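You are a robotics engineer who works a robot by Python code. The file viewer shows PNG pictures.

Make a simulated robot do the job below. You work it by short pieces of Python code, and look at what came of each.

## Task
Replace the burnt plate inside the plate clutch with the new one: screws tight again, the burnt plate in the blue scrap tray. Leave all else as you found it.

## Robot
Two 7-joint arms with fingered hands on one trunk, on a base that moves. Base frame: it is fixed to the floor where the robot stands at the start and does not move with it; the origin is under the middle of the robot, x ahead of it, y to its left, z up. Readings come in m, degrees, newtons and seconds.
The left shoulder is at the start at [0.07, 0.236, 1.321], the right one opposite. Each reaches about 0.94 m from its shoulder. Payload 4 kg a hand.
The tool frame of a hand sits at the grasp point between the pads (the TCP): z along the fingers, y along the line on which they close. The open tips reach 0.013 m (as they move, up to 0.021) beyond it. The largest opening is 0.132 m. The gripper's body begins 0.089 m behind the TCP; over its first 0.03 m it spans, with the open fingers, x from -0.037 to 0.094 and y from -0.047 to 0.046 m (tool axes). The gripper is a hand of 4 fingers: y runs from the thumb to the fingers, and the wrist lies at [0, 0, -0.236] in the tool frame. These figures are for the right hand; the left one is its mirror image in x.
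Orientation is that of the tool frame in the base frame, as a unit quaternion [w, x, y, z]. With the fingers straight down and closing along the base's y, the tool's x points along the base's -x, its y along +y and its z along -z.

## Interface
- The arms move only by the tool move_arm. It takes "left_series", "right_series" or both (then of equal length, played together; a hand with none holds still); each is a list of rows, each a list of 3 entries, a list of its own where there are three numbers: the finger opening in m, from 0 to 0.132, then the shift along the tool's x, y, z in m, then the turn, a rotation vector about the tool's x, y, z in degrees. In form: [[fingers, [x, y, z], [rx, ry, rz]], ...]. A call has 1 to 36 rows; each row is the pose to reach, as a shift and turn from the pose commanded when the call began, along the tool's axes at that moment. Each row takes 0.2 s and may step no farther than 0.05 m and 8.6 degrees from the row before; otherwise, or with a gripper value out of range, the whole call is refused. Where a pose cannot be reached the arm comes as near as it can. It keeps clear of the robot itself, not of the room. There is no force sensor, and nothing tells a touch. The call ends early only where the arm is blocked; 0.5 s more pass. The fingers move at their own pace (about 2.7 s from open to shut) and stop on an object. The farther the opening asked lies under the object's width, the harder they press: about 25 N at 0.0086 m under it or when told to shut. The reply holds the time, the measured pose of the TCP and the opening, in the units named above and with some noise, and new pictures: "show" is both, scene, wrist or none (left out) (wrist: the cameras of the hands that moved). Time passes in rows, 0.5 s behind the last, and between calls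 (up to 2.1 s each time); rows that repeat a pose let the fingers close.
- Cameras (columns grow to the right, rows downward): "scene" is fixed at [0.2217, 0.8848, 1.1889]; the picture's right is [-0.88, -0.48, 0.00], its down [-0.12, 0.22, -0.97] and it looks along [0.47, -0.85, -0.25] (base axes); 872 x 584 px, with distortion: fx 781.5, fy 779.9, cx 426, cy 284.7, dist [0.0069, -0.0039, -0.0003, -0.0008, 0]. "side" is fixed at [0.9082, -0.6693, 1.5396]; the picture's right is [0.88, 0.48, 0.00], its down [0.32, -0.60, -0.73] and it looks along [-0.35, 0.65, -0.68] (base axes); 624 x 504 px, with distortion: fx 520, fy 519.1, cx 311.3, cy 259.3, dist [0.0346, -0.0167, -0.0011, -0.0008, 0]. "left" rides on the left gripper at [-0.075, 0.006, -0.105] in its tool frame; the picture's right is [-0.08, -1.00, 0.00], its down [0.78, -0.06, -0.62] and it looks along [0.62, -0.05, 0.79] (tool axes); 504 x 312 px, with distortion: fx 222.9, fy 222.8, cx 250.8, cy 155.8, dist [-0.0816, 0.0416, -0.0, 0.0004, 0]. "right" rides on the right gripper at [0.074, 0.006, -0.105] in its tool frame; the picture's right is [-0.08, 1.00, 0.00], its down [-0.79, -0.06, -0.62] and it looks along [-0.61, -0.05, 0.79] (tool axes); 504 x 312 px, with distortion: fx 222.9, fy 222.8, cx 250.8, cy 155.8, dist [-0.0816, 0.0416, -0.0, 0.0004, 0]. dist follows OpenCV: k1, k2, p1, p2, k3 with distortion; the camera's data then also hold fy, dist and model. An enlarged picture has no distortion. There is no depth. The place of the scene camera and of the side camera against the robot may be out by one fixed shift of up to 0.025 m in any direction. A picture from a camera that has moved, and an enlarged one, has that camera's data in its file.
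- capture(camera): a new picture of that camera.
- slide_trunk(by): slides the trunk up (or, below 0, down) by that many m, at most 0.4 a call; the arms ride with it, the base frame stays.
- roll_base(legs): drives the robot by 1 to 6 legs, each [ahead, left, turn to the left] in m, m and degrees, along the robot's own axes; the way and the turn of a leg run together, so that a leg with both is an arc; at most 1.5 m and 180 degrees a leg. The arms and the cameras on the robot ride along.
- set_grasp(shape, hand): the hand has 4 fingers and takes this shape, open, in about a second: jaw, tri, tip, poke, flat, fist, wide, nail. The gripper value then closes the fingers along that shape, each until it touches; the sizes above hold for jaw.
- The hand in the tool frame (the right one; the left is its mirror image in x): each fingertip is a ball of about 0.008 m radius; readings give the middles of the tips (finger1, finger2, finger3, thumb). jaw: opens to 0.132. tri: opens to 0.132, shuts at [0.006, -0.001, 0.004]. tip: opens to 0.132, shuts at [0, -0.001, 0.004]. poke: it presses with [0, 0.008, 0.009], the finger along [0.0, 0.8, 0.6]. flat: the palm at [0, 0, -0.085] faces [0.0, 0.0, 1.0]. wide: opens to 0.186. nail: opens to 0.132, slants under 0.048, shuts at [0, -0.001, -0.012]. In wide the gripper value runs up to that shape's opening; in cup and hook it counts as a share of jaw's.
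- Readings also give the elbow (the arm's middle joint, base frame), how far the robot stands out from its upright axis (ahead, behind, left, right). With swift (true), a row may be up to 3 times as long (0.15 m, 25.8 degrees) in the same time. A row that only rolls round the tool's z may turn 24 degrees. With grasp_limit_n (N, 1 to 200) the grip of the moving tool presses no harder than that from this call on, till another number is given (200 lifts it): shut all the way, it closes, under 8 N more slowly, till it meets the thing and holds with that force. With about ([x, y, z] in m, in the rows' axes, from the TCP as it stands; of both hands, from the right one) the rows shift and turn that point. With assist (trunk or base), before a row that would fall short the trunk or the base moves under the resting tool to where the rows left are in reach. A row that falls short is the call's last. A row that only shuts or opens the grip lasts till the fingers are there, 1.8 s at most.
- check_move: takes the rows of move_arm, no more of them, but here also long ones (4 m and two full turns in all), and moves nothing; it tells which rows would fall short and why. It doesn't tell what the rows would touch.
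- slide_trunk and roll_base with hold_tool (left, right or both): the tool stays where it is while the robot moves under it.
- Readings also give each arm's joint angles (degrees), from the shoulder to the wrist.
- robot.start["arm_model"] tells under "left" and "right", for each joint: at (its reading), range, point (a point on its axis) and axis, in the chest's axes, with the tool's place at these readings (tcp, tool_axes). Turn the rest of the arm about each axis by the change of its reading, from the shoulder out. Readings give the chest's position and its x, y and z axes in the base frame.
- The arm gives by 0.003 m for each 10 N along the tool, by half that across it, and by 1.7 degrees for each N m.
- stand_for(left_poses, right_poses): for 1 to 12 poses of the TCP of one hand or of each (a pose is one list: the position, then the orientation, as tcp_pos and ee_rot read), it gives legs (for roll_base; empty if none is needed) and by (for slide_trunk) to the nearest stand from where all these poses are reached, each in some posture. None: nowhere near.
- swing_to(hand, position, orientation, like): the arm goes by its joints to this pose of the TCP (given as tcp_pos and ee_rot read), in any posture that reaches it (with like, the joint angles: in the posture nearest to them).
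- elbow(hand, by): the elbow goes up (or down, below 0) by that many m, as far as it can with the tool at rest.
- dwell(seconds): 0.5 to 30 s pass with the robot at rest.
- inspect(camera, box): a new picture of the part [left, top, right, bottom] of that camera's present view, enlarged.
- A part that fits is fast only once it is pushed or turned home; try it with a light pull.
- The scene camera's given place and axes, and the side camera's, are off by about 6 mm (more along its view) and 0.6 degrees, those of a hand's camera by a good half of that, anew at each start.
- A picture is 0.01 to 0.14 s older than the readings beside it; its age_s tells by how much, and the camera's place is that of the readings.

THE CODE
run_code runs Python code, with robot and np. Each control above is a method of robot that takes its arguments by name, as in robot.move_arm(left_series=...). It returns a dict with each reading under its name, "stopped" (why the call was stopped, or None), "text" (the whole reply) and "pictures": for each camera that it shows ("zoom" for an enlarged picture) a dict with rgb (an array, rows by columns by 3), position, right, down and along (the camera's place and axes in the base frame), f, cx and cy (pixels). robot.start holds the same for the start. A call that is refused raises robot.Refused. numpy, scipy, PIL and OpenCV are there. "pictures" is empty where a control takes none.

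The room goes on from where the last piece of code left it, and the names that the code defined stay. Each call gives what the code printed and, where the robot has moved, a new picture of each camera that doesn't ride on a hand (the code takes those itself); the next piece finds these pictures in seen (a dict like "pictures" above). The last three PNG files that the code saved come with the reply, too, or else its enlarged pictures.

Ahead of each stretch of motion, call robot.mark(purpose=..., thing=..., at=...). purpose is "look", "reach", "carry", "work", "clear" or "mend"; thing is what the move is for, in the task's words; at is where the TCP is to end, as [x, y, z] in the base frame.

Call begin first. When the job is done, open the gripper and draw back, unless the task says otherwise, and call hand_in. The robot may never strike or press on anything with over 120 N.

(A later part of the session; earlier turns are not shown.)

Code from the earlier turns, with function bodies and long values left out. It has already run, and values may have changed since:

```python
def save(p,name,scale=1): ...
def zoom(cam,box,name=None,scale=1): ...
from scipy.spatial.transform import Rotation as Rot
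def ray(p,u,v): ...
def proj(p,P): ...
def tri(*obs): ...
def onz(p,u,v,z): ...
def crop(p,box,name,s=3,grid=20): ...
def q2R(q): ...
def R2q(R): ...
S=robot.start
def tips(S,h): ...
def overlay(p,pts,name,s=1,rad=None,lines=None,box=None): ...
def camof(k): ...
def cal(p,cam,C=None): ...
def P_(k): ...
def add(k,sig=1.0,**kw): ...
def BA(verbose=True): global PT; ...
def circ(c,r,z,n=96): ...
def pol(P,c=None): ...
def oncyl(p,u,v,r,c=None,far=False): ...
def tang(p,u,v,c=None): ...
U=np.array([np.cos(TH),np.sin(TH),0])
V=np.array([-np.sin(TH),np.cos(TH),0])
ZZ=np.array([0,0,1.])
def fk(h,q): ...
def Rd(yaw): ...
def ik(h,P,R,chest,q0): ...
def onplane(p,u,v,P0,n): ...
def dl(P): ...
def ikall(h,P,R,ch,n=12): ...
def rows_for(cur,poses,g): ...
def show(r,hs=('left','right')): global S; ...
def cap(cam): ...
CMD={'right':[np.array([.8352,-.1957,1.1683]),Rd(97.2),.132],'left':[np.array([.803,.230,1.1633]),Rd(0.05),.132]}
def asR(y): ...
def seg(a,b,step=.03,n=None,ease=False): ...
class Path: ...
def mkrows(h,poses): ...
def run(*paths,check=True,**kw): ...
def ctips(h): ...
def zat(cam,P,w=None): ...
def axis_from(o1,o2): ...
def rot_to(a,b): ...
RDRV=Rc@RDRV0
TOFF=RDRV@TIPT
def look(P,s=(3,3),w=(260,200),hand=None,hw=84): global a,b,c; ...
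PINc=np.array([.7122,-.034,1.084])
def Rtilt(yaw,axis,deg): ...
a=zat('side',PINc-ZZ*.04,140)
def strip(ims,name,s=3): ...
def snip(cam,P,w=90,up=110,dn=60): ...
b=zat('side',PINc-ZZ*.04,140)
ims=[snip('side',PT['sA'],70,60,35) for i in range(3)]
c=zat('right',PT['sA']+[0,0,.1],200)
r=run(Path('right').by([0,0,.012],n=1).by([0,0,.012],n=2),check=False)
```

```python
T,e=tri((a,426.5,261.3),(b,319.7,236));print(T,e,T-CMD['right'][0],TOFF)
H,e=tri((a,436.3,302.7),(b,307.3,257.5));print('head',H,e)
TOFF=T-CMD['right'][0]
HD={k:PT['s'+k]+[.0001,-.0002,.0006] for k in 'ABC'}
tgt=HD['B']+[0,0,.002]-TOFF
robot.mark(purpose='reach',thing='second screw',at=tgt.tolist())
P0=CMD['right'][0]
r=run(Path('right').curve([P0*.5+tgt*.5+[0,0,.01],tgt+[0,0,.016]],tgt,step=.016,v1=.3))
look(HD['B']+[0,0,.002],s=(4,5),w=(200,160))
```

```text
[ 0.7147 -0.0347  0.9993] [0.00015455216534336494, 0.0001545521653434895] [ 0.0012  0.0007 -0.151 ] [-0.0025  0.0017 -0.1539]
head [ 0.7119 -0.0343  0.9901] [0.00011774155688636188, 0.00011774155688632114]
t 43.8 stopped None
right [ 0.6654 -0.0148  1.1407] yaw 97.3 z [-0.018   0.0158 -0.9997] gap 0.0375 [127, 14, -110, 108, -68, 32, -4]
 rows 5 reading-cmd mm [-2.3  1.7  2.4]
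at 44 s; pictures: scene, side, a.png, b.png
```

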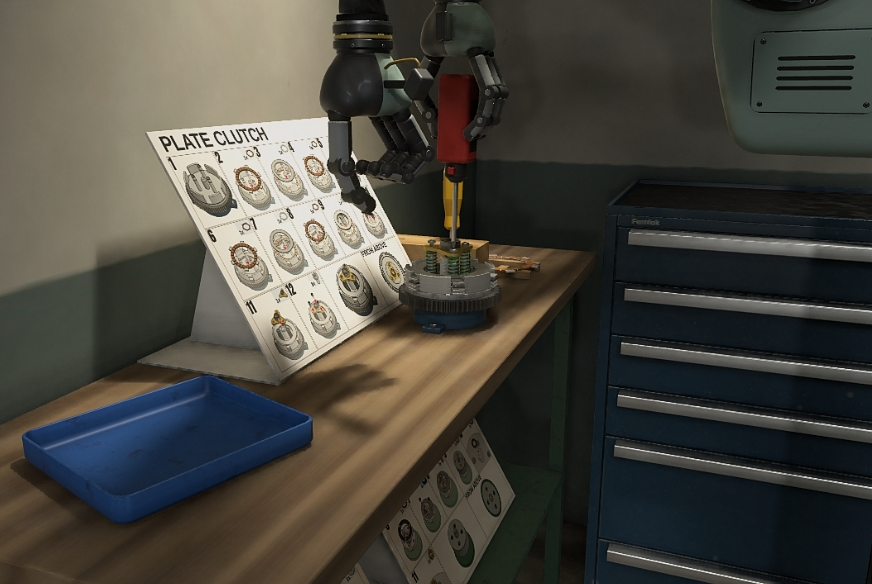

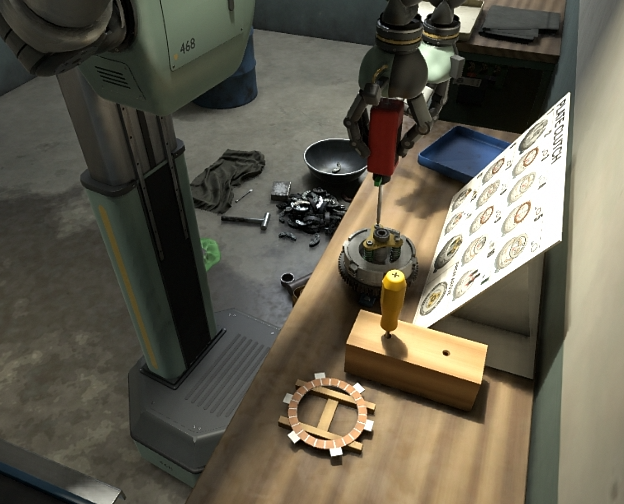

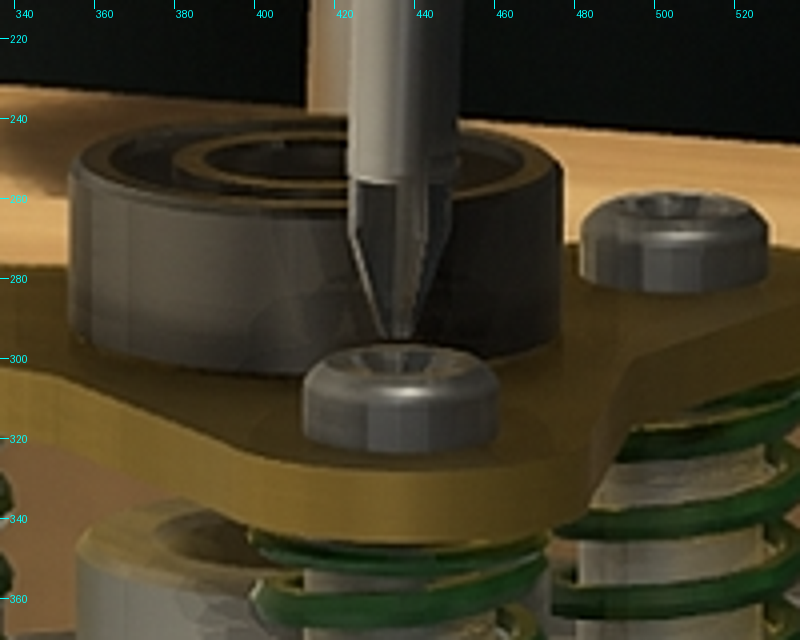

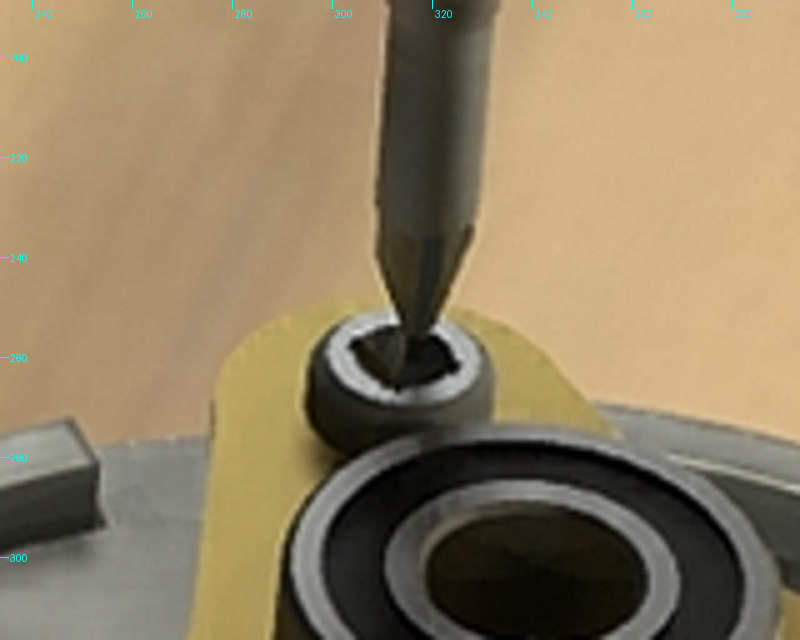

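```python
T,e=tri((a,436.3,294.3),(b,316.7,254.5));H,e2=tri((a,436.7,300.3),(b,314.5,260));print(T-H)
d=H-T
robot.mark(purpose='work',thing='second screw (loosen)',at=(CMD['right'][0]+d+[0,0,-.0112]).tolist())
r=run(Path('right').by(d+[0,0,-.003],n=1).by([0,0,-.0082],n=2).wait(5),check=False)
ims=[snip('scene',HD['B']) for i in range(3)];strip(ims,'a.png',4)
```

```text
[0.     0.0007 0.0015]
t 45.4 stopped None
right [ 0.6651 -0.0153  1.137 ] yaw 96.9 z [-0.0155  0.0217 -0.9996] gap 0.0377 [127, 14, -111, 107, -66, 31, -3]
 rows 8 reading-cmd mm [-2.6  1.9 11.4]
at 46 s; pictures: scene, side, a.png
```

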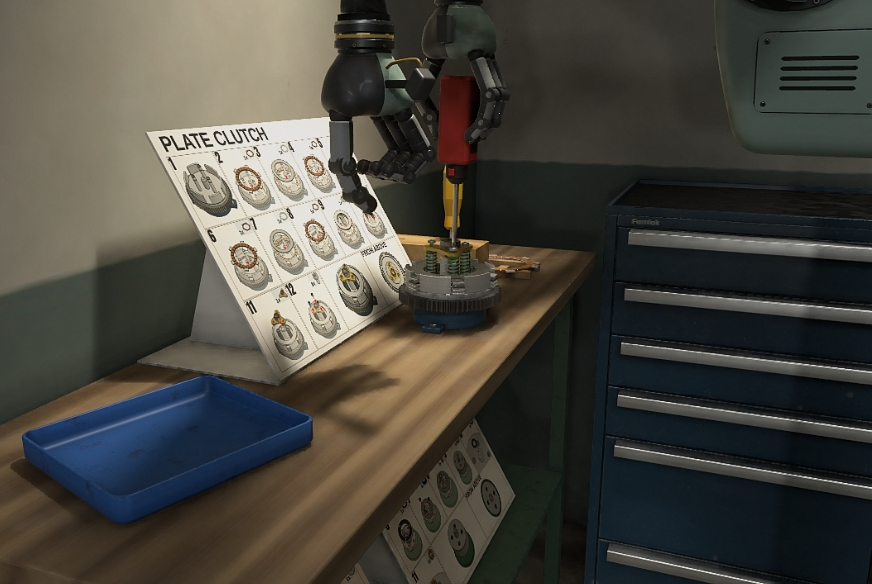

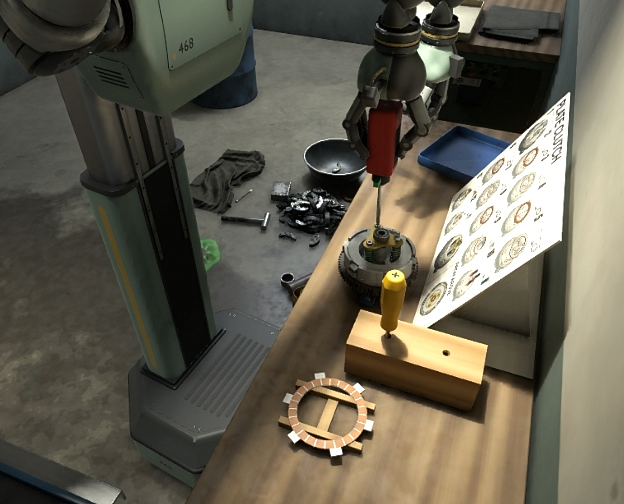

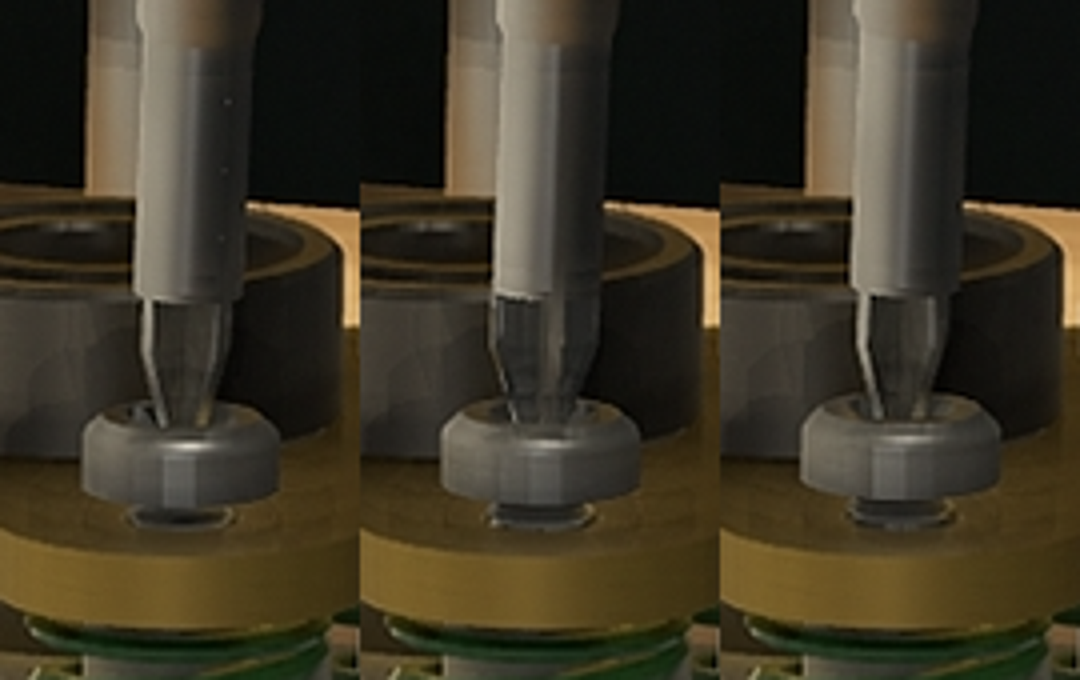

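```python
ims=[snip('scene',HD['B'])];strip(ims,'c.png',4)
```

```text
at 48 s; pictures: c.png
```

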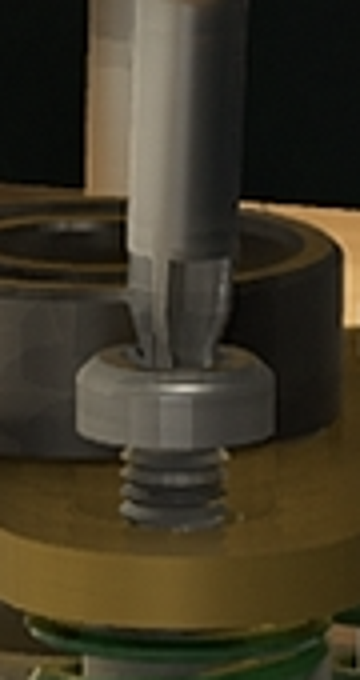

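```python
tgt=HD['C']+[0,-.0005,.0035]-TOFF
robot.mark(purpose='reach',thing='third screw',at=tgt.tolist())
P0=CMD['right'][0]
p=Path('right').by([0,0,.012],n=1).by([0,0,.010],n=1)
p.curve([p.last[0]+[0,0,.008],tgt+[0,0,.018]],tgt,step=.016,v0=1,v1=.3)
r=run(p,check=False)
look(HD['C']+[0,0,.002],s=(3,4),w=(340,220))
```

```text
t 49.8 stopped None
right [ 0.6721 -0.0623  1.1427] yaw 97.2 z [-0.021   0.0185 -0.9996] gap 0.0376 [128, 20, -113, 111, -68, 31, -8]
 rows 7 reading-cmd mm [-1.5  0.9  2.9]
at 50 s; pictures: scene, side, a.png, b.png
```

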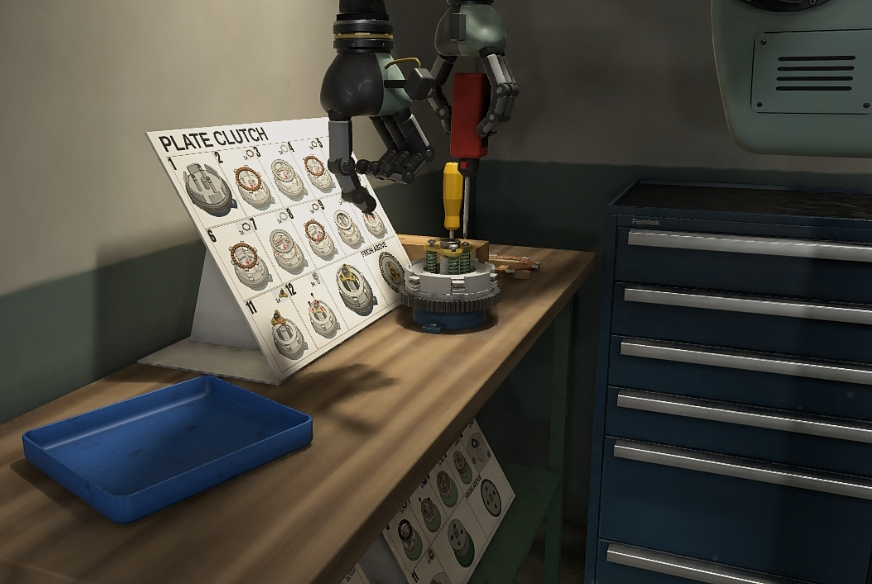

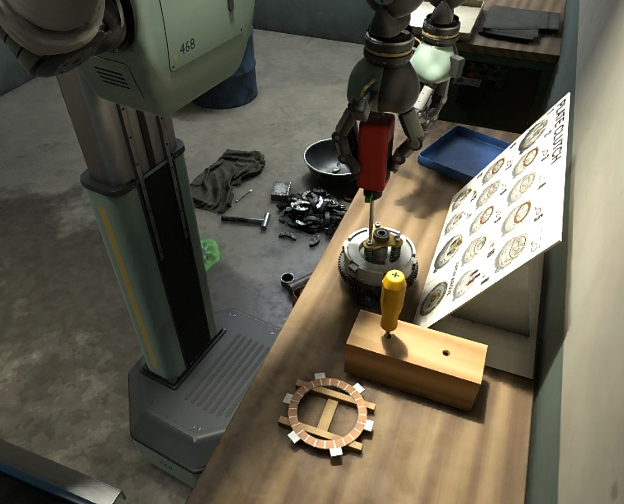

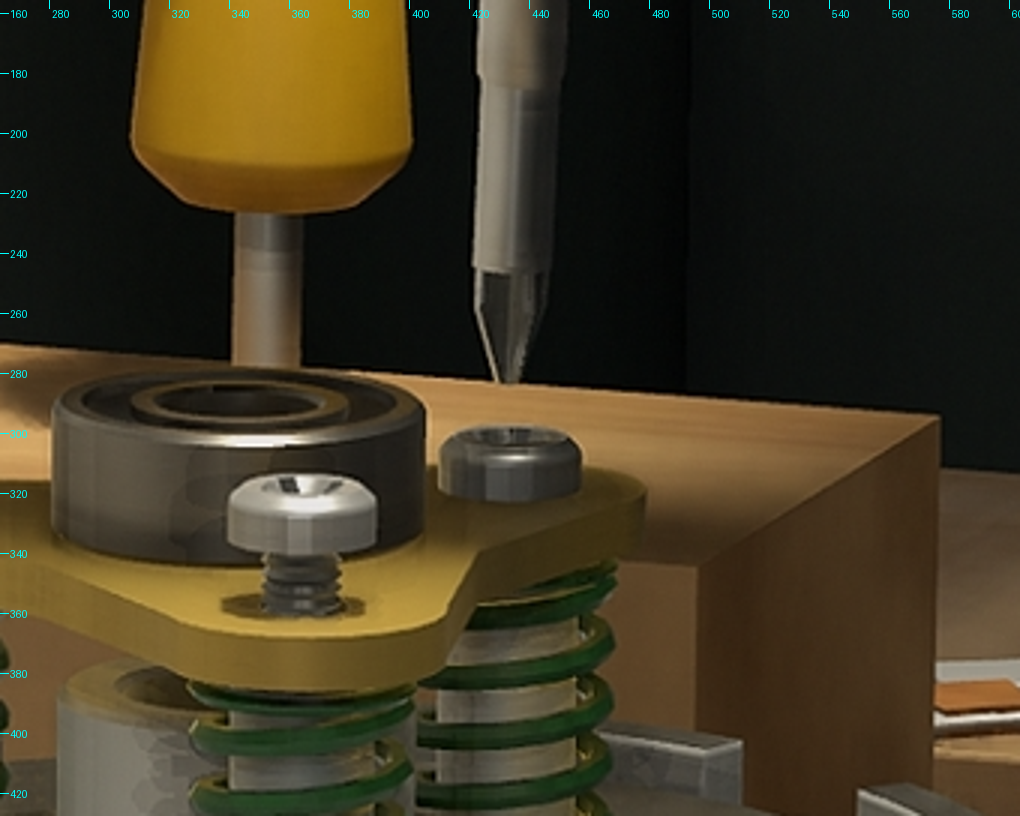

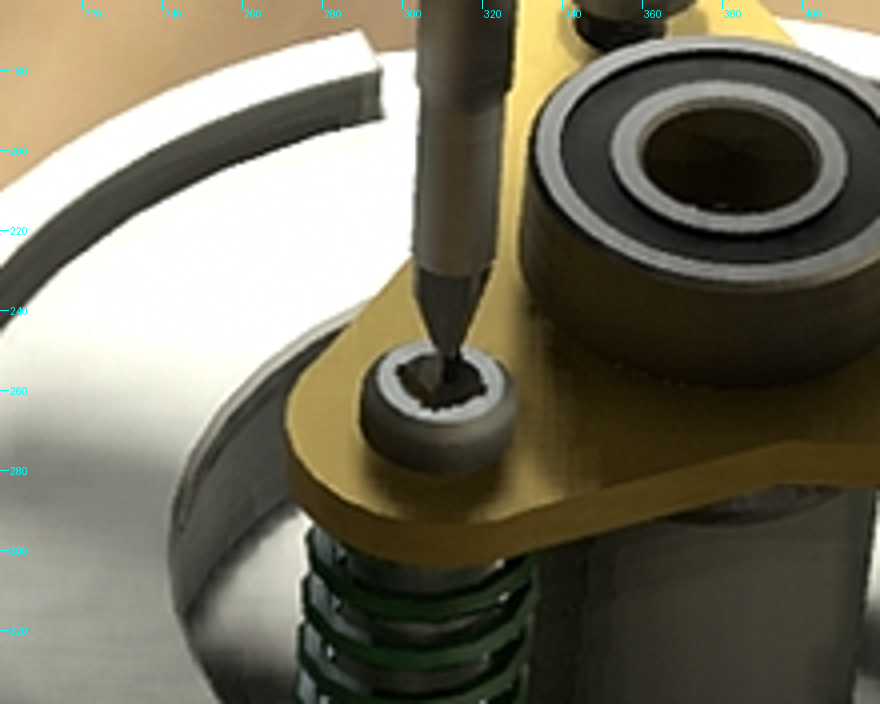

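```python
T,e=tri((a,432.7,282.7),(b,311.5,250.3));H,e2=tri((a,434,301.3),(b,309.7,257.5));print(T-H,e,e2)
d=H-T
robot.mark(purpose='work',thing='third screw (loosen)',at=(CMD['right'][0]+d+[0,0,-.0112]).tolist())
r=run(Path('right').by(d+[0,0,.001],n=1).by([0,0,-.004],n=1).by([0,0,-.0082],n=2).wait(8).by([0,0,.003],n=5),check=False)
ims=[snip('scene',HD['C']) for i in range(2)];strip(ims,'a.png',4)
```

```text
[ 0.0009 -0.0013  0.004 ] [9.676348492550933e-05, 9.676348492565398e-05] [1.614699536892252e-05, 1.614699536886662e-05]
t 53.4 stopped None
right [ 0.6701 -0.0603  1.1395] yaw 97.2 z [-0.0182  0.0187 -0.9997] gap 0.0378 [128, 20, -113, 111, -67, 31, -7]
 rows 17 reading-cmd mm [-2.6  1.7 11.9]
at 54 s; pictures: scene, side, a.png
```

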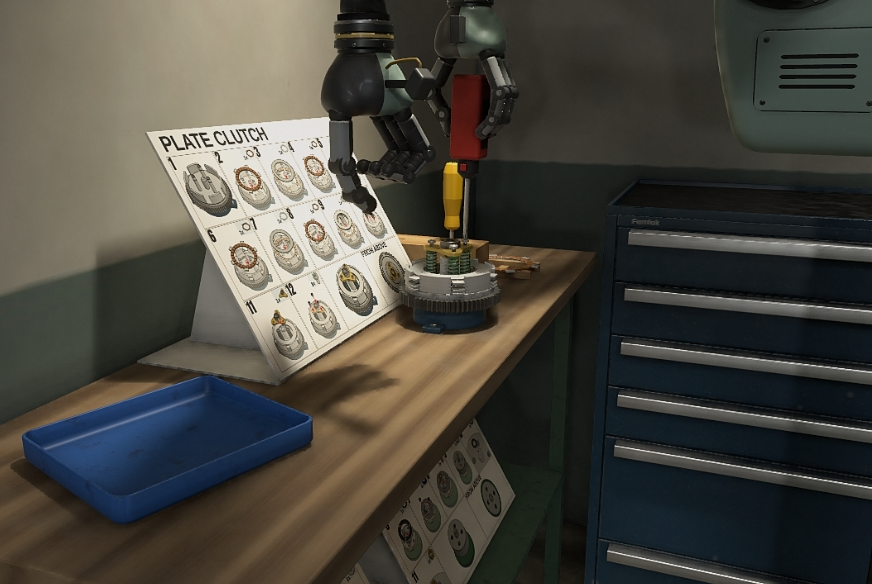

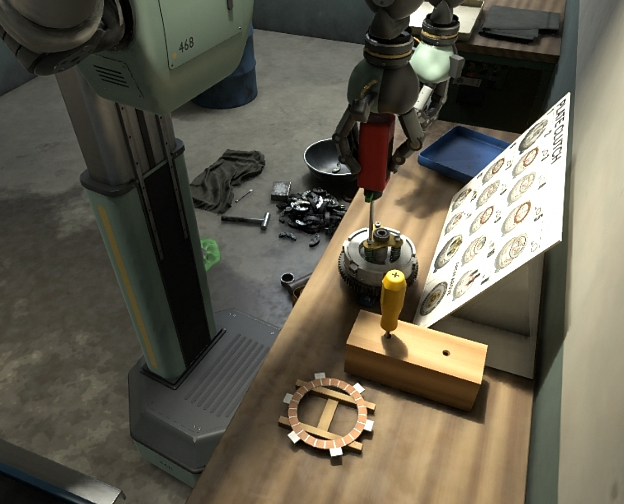

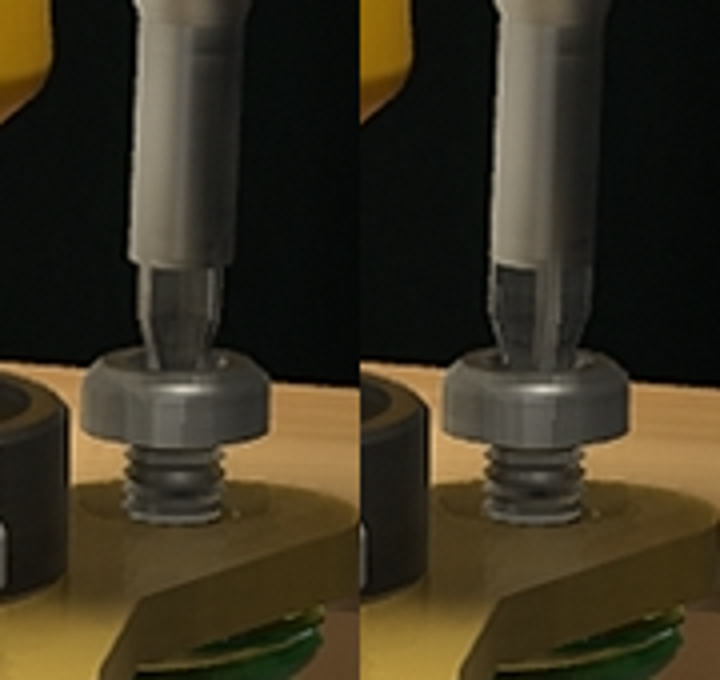

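```python
q=Path('right').by([0,0,.012],n=1).by([0,0,.018],n=1)
R0=q.last[1]
for k in range(1,8):
    q.last=[q.last[0],R0@Rot.from_euler('z',167*k/7,degrees=True).as_matrix(),0.];q.p.append(list(q.last))
Rr=q.last[1];gend=q.last[0]+Rr@np.array([.031,-.001,.0485]);hdir=Rr[:,0]*[1,1,0];hdir/=np.linalg.norm(hdir);print(gend,np.degrees(np.arctan2(hdir[1],hdir[0])))
ax=np.cross(hdir,ZZ)
RP2=Rot.from_rotvec(-ax*np.radians(74)).as_matrix()@Rd(157.15);print(RP2[:,2])
THB=np.array([0,.0015,.004])
pre=gend+hdir*.026-RP2@THB
p=Path('left').wait(1).curve([pre+hdir*.09+[0,0,.0]],pre,y=RP2,step=.035,v1=.3,rot=(0,.9))
N=max(len(p.p),len(q.p));print(N)
print(robot.check_move(left_series=mkrows('left',p.p),right_series=mkrows('right',q.p+[q.last]*(N-len(q.p))))['text'])
```

```text
[ 0.6604 -0.0325  1.1097] 110.1954137398748
[ 0.3318 -0.9022 -0.2756]
11
every row is in reach
left fingertips at the last pose, as now bent (base frame): [[0.614, 0.019, 1.113], [0.631, 0.021, 1.128], [0.649, 0.023, 1.143], [0.65, -0.008, 1.11]]
right fingertips at the last pose, as now bent (base frame): [[0.685, -0.031, 1.155], [0.696, -0.052, 1.155], [0.701, -0.074, 1.154], [0.646, -0.07, 1.158]]
at 56 s; pictures: scene, side
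```

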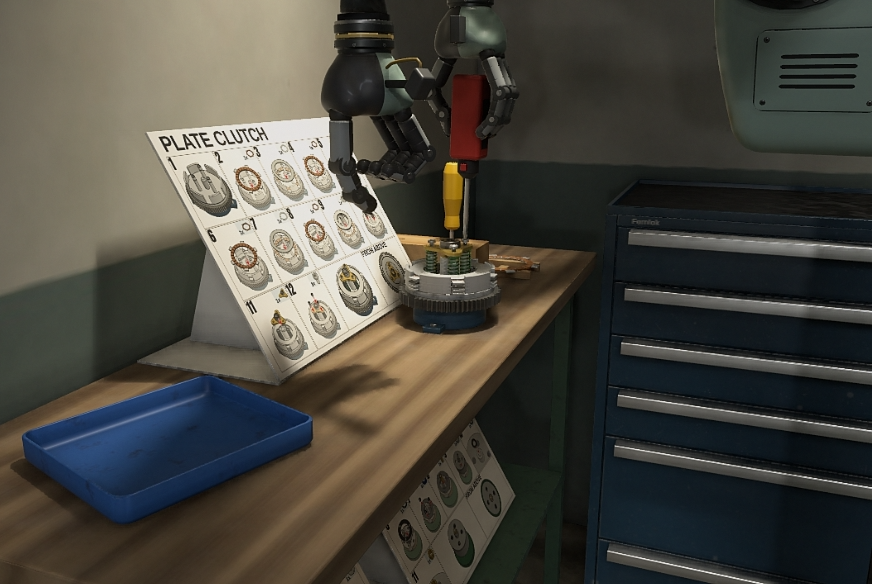

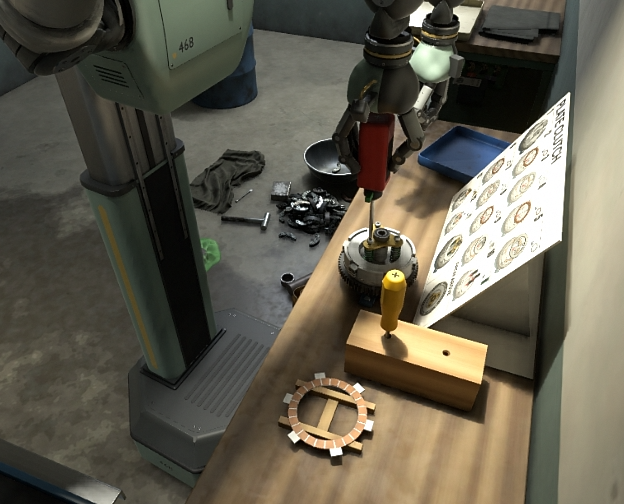

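```python
robot.mark(purpose='reach',thing='direction pin of the power screwdriver',at=pre.tolist())
r=run(p,q,check=False);print(r['left_fingertips'])
a=zat('scene',gend);overlay(a,list(ctips('left')),'a.png',rad=.010)
b=zat('side',gend-ZZ*.04,150);overlay(b,[gend],'b.png',s=1.4)
c=zat('right',gend,130);overlay(c,[gend,ctips('left')[3]],'c.png',s=2)
```

```text
t 58.5 stopped None
left [ 0.6482 -0.0053  1.1109] yaw 126.7 z [ 0.3313 -0.9027 -0.2746] gap 0.0 [87, 63, -116, 136, 5, -6, 26]
right [ 0.6703 -0.0604  1.1591] yaw -69.8 z [-0.0174  0.017  -0.9997] gap 0.0375 [127, 21, -109, 110, -73, 32, 158]
 rows 11 reading-cmd mm [-2.7 -1.4  1.1]
 rows 11 reading-cmd mm [-2.4  1.6  1.5]
[[-0.0231, 0.0119, -0.0332], [0.0002, 0.0104, -0.0332], [0.0228, 0.0119, -0.0331], [0.0005, 0.0002, 0.0042]]
at 59 s; pictures: scene, side, a.png, b.png, c.png
```

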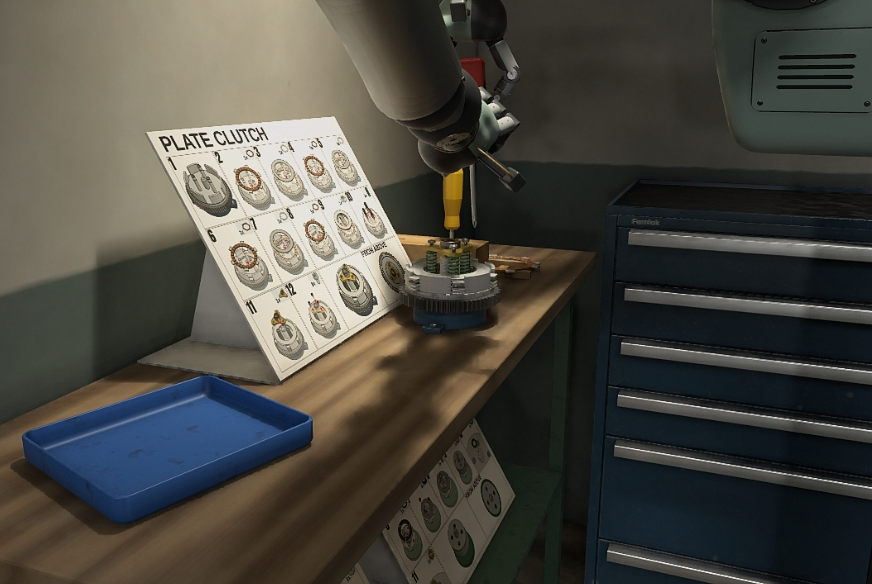

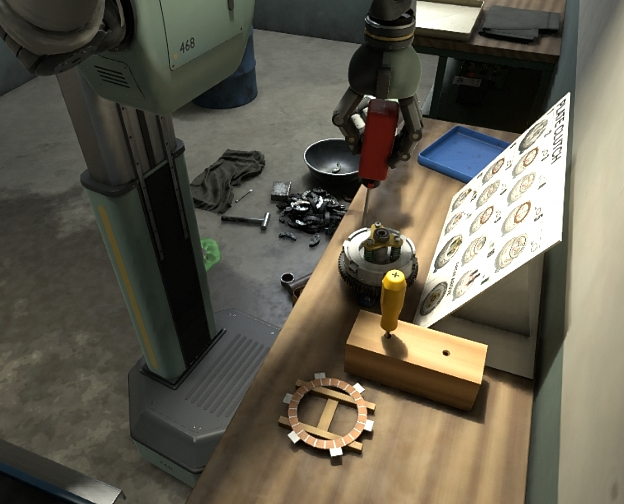

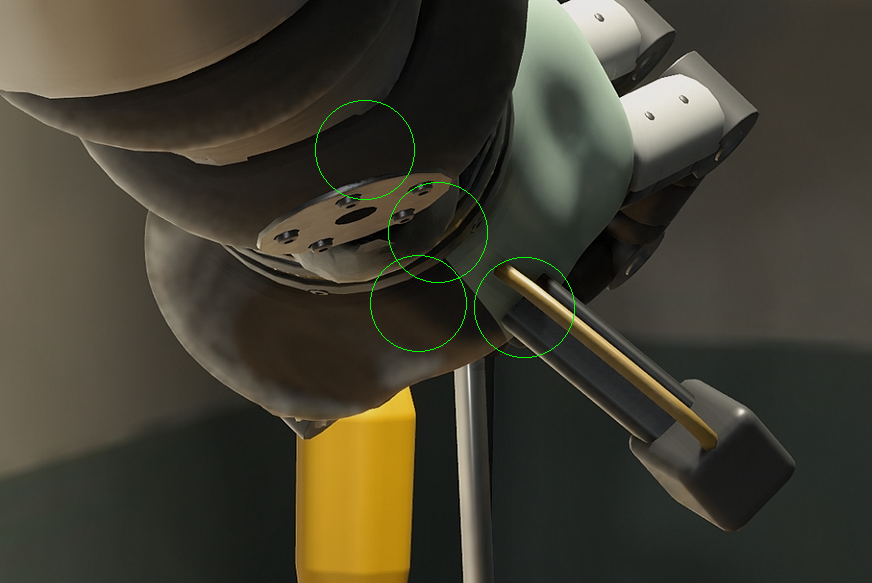

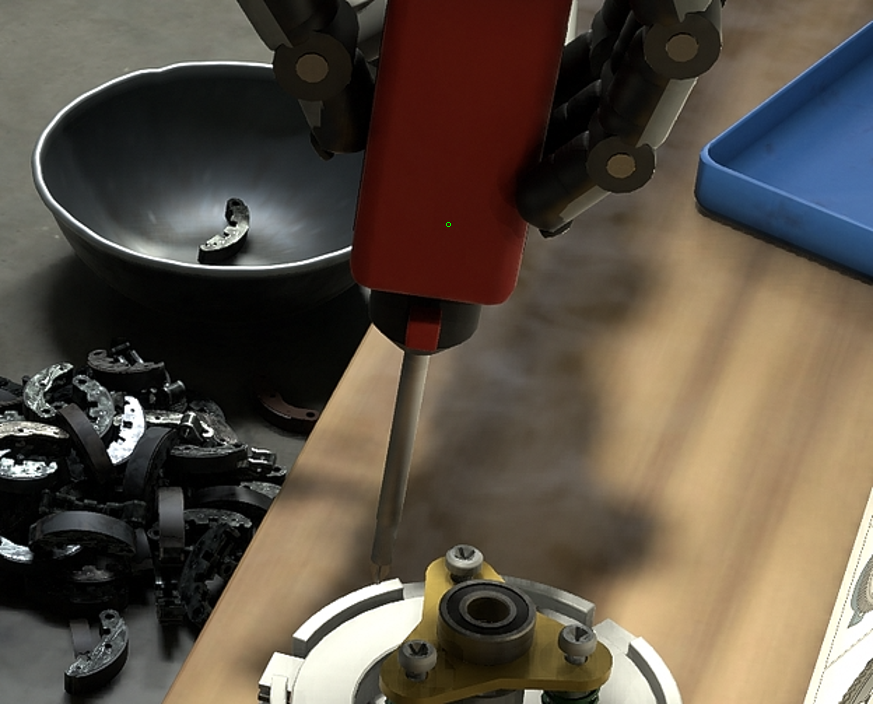

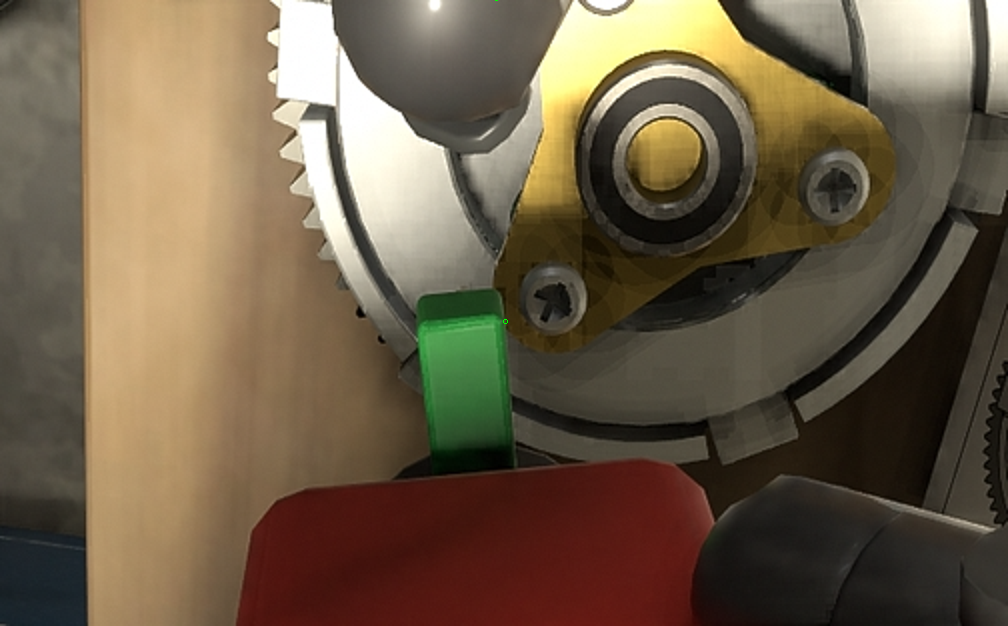

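```python
robot.mark(purpose='work',thing='direction pin of the power screwdriver',at=(CMD['left'][0]-hdir*.025).tolist())
r=run(Path('left').by(-hdir*.012+[0,0,-.001],n=1).by(-hdir*.013,n=3));print(r['left_fingertips'])
b=zat('side',gend-ZZ*.04,150);save(b,'b.png',1.4)
c=zat('right',gend,130);save(c,'c.png',2)
a=zat('left',gend,130);save(a,'a.png',1.6)
```

```text
t 59.7 stopped None
left [ 0.6581 -0.0276  1.1097] yaw 126.7 z [ 0.3313 -0.9027 -0.2746] gap 0.0 [88, 58, -116, 134, 6, -9, 28]
 rows 4 reading-cmd mm [-1.5 -0.3  0.9]
[[-0.0231, 0.0119, -0.0332], [0.0002, 0.0104, -0.0332], [0.0228, 0.0119, -0.0331], [0.0, 0.0006, 0.0021]]
at 60 s; pictures: scene, side, b.png, c.png, a.png
```

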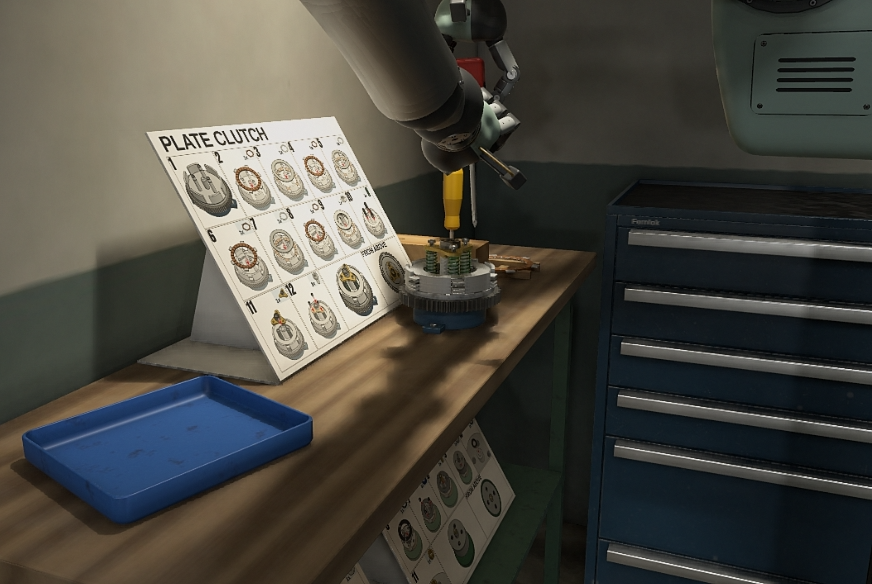

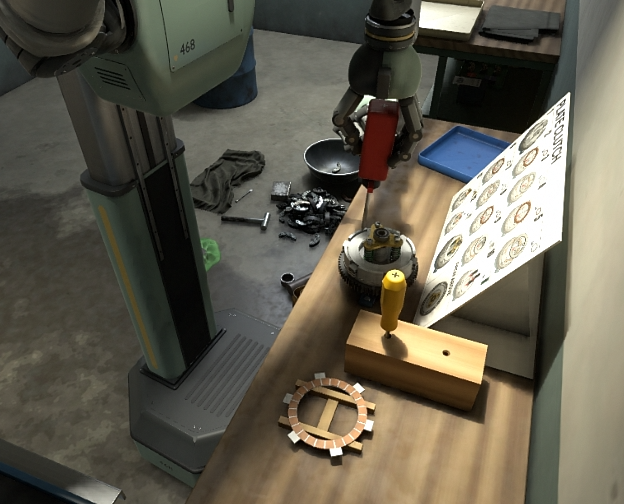

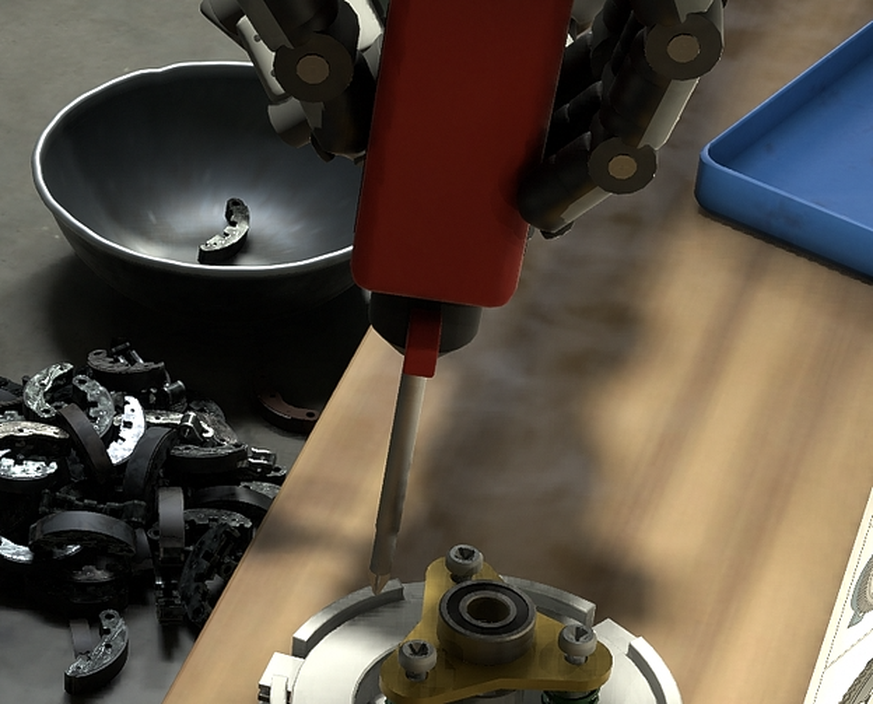

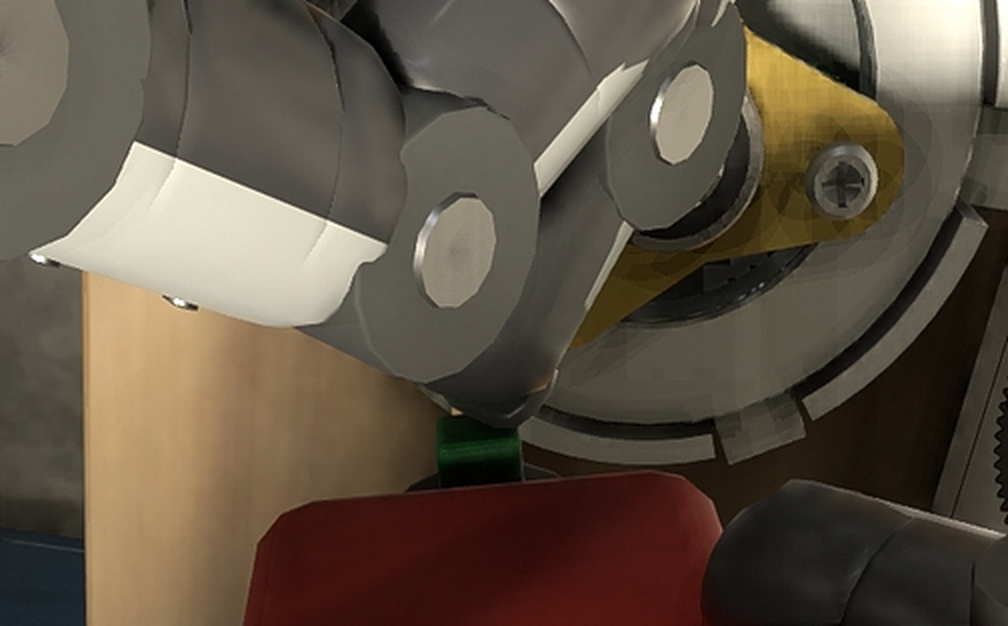

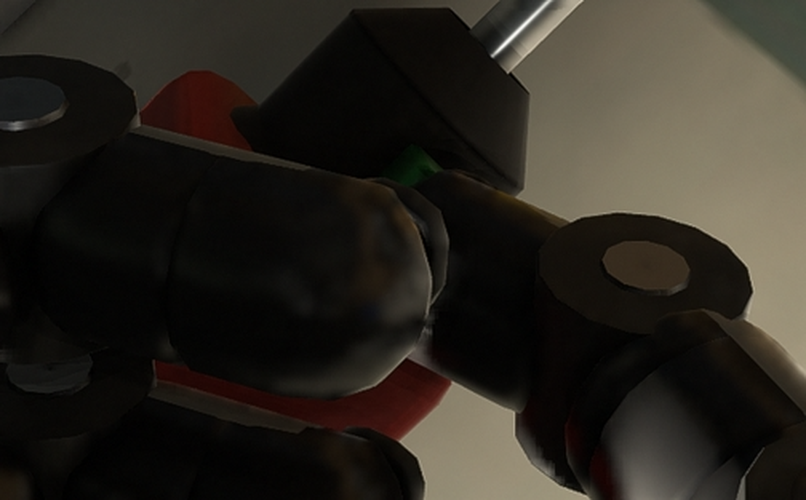

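```python
HOLE=np.array([.8529,-.1926,.9503])
Rb=rot_to([-.016,.0,1],ZZ)@RDRV
tip_t=RDRV.T@np.array([.0022,-.0002,-.1505])
tgt=HOLE+[0,0,.012]-Rb@tip_t
robot.mark(purpose='carry',thing='red power screwdriver (back to its block)',at=tgt.tolist())
P0=CMD['right'][0]
q=Path('right').wait(1).curve([P0+[.05,-.03,.03],tgt+[-.01,0,.10]],tgt,y=Rb,step=.03,v1=.3)
p=Path('left').by(hdir*.03,n=1).curve([CMD['left'][0]+hdir*.10],[.645,.075,1.09],y=157.15,step=.03,v0=1.5)
for e in q.p[::2]: t=e[0]+e[1]@tip_t;print(t,round(t@U,3),round(t@V,3),'yellow',round(np.hypot(*(t-PT['yt'])[:2]),3),'yaw',round(np.degrees(np.arctan2(-e[1][0,1],e[1][1,1]))))
print(len(q.p),len(p.p))
```

```text
[ 0.6658 -0.0584  1.0073] 0.653 -0.141 yellow 0.179 yaw -70
[ 0.6765 -0.0664  1.0132] 0.663 -0.15 yellow 0.167 yaw -54
[ 0.6932 -0.079   1.0205] 0.678 -0.165 yellow 0.147 yaw -38
[ 0.7148 -0.0954  1.0273] 0.697 -0.184 yellow 0.123 yaw -22
[ 0.7397 -0.1146  1.0322] 0.72 -0.206 yellow 0.096 yaw -6
[ 0.7666 -0.1352  1.0338] 0.744 -0.23 yellow 0.071 yaw 10
[ 0.7936 -0.1556  1.0304] 0.768 -0.253 yellow 0.057 yaw 26
[ 0.8184 -0.1737  1.0202] 0.79 -0.274 yellow 0.061 yaw 42
[ 0.8372 -0.1864  1.0028] 0.807 -0.289 yellow 0.073 yaw 57
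[ 0.8477 -0.1921  0.9828] 0.817 -0.296 yellow 0.082 yaw 73
[ 0.852  -0.1929  0.9672] 0.821 -0.297 yellow 0.086 yaw 89
22 10
at 60 s; pictures: none, as the robot has not moved
```

```python
r=run(p,q)
look(HOLE+[0,0,.05],s=(2,2),w=(600,560),hand='right',hw=110)
```

```text
t 65.2 stopped None
left [0.643  0.0742 1.0912] yaw 157.2 z [ 0.0024  0.0016 -1.    ] gap 0.0 [124, 22, -114, 120, -66, 22, 73]
right [ 0.8495 -0.1914  1.1138] yaw 97.1 z [-0.0334  0.0135 -0.9993] gap 0.0373 [122, 15, -135, 72, -66, 42, -45]
 rows 22 reading-cmd mm [-2.  -0.8  1.2]
 rows 22 reading-cmd mm [-3.6  1.   1. ]
at 65 s; pictures: scene, side, a.png, b.png, c.png
```

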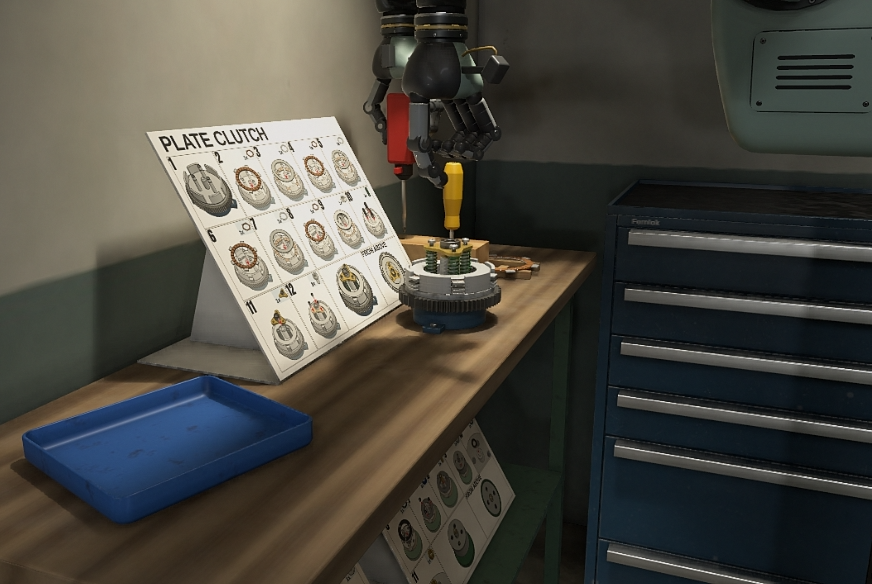

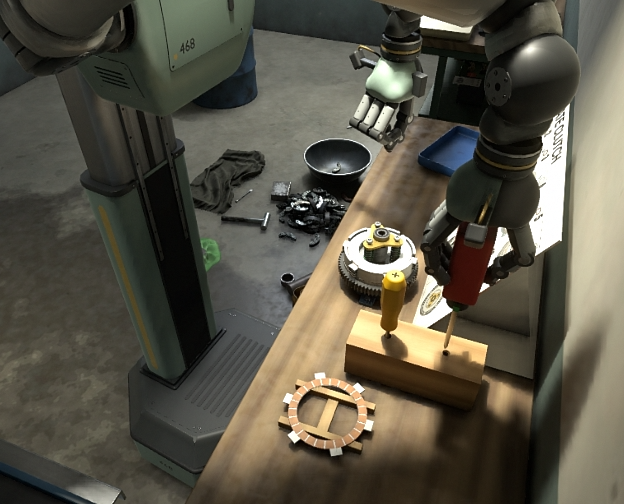

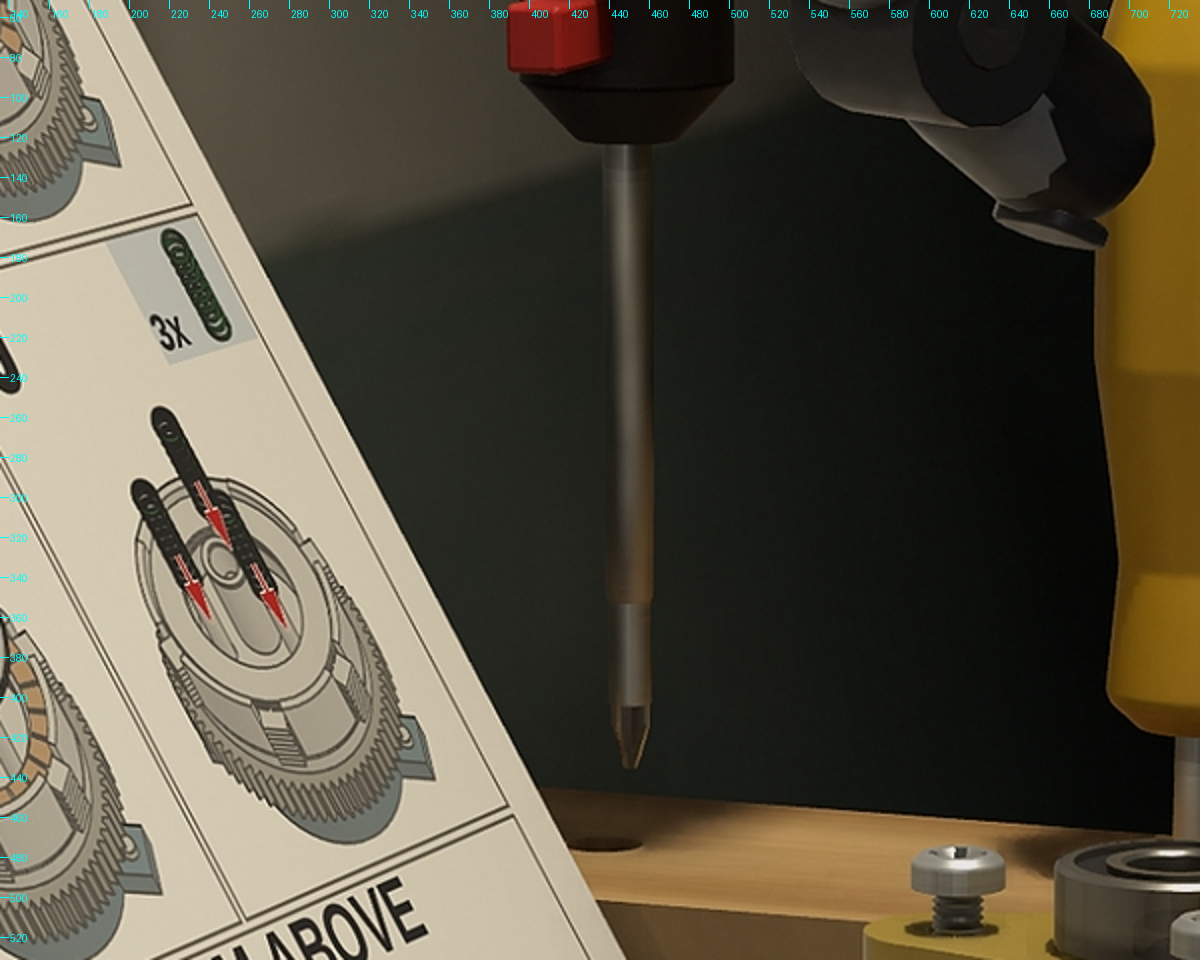

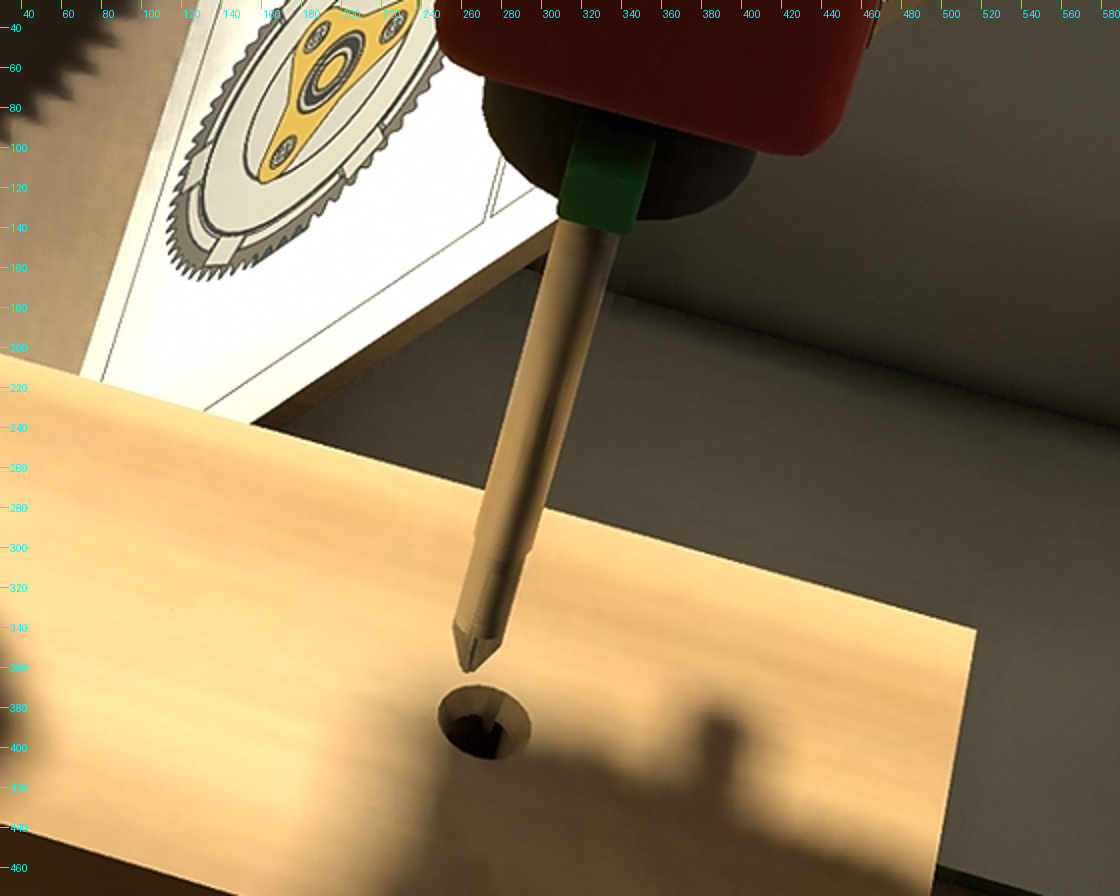

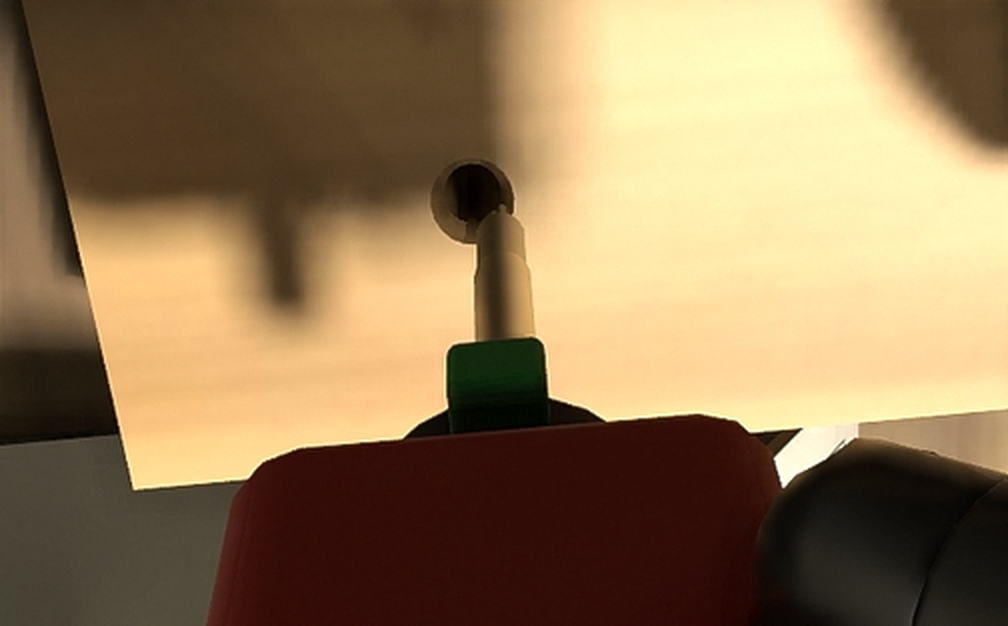

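```python
T,e=tri((a,450.5,434.5),(b,263.7,360.5));H,e2=tri((a,437.5,473),(b,271.7,387));print(T,H,T-H,e,e2)
print('axis',axis_from((a,(449,130),(450.5,434.5)),(b,(321,145),(263.7,360.5))))
print('TCP-tip',CMD['right'][0]+[-.002,.0006,0]-T)
```

```text
[ 0.8498 -0.1946  0.9611] [ 0.8528 -0.1926  0.9505] [-0.0031 -0.0021  0.0106] [0.0001147326770189877, 0.00011473267701885008] [1.3530246332405351e-05, 1.3530246332865495e-05]
axis [-0.0103  0.0187  0.9998]
TCP-tip [0.0013 0.0028 0.1517]
at 65 s; pictures: none, as the robot has not moved
```

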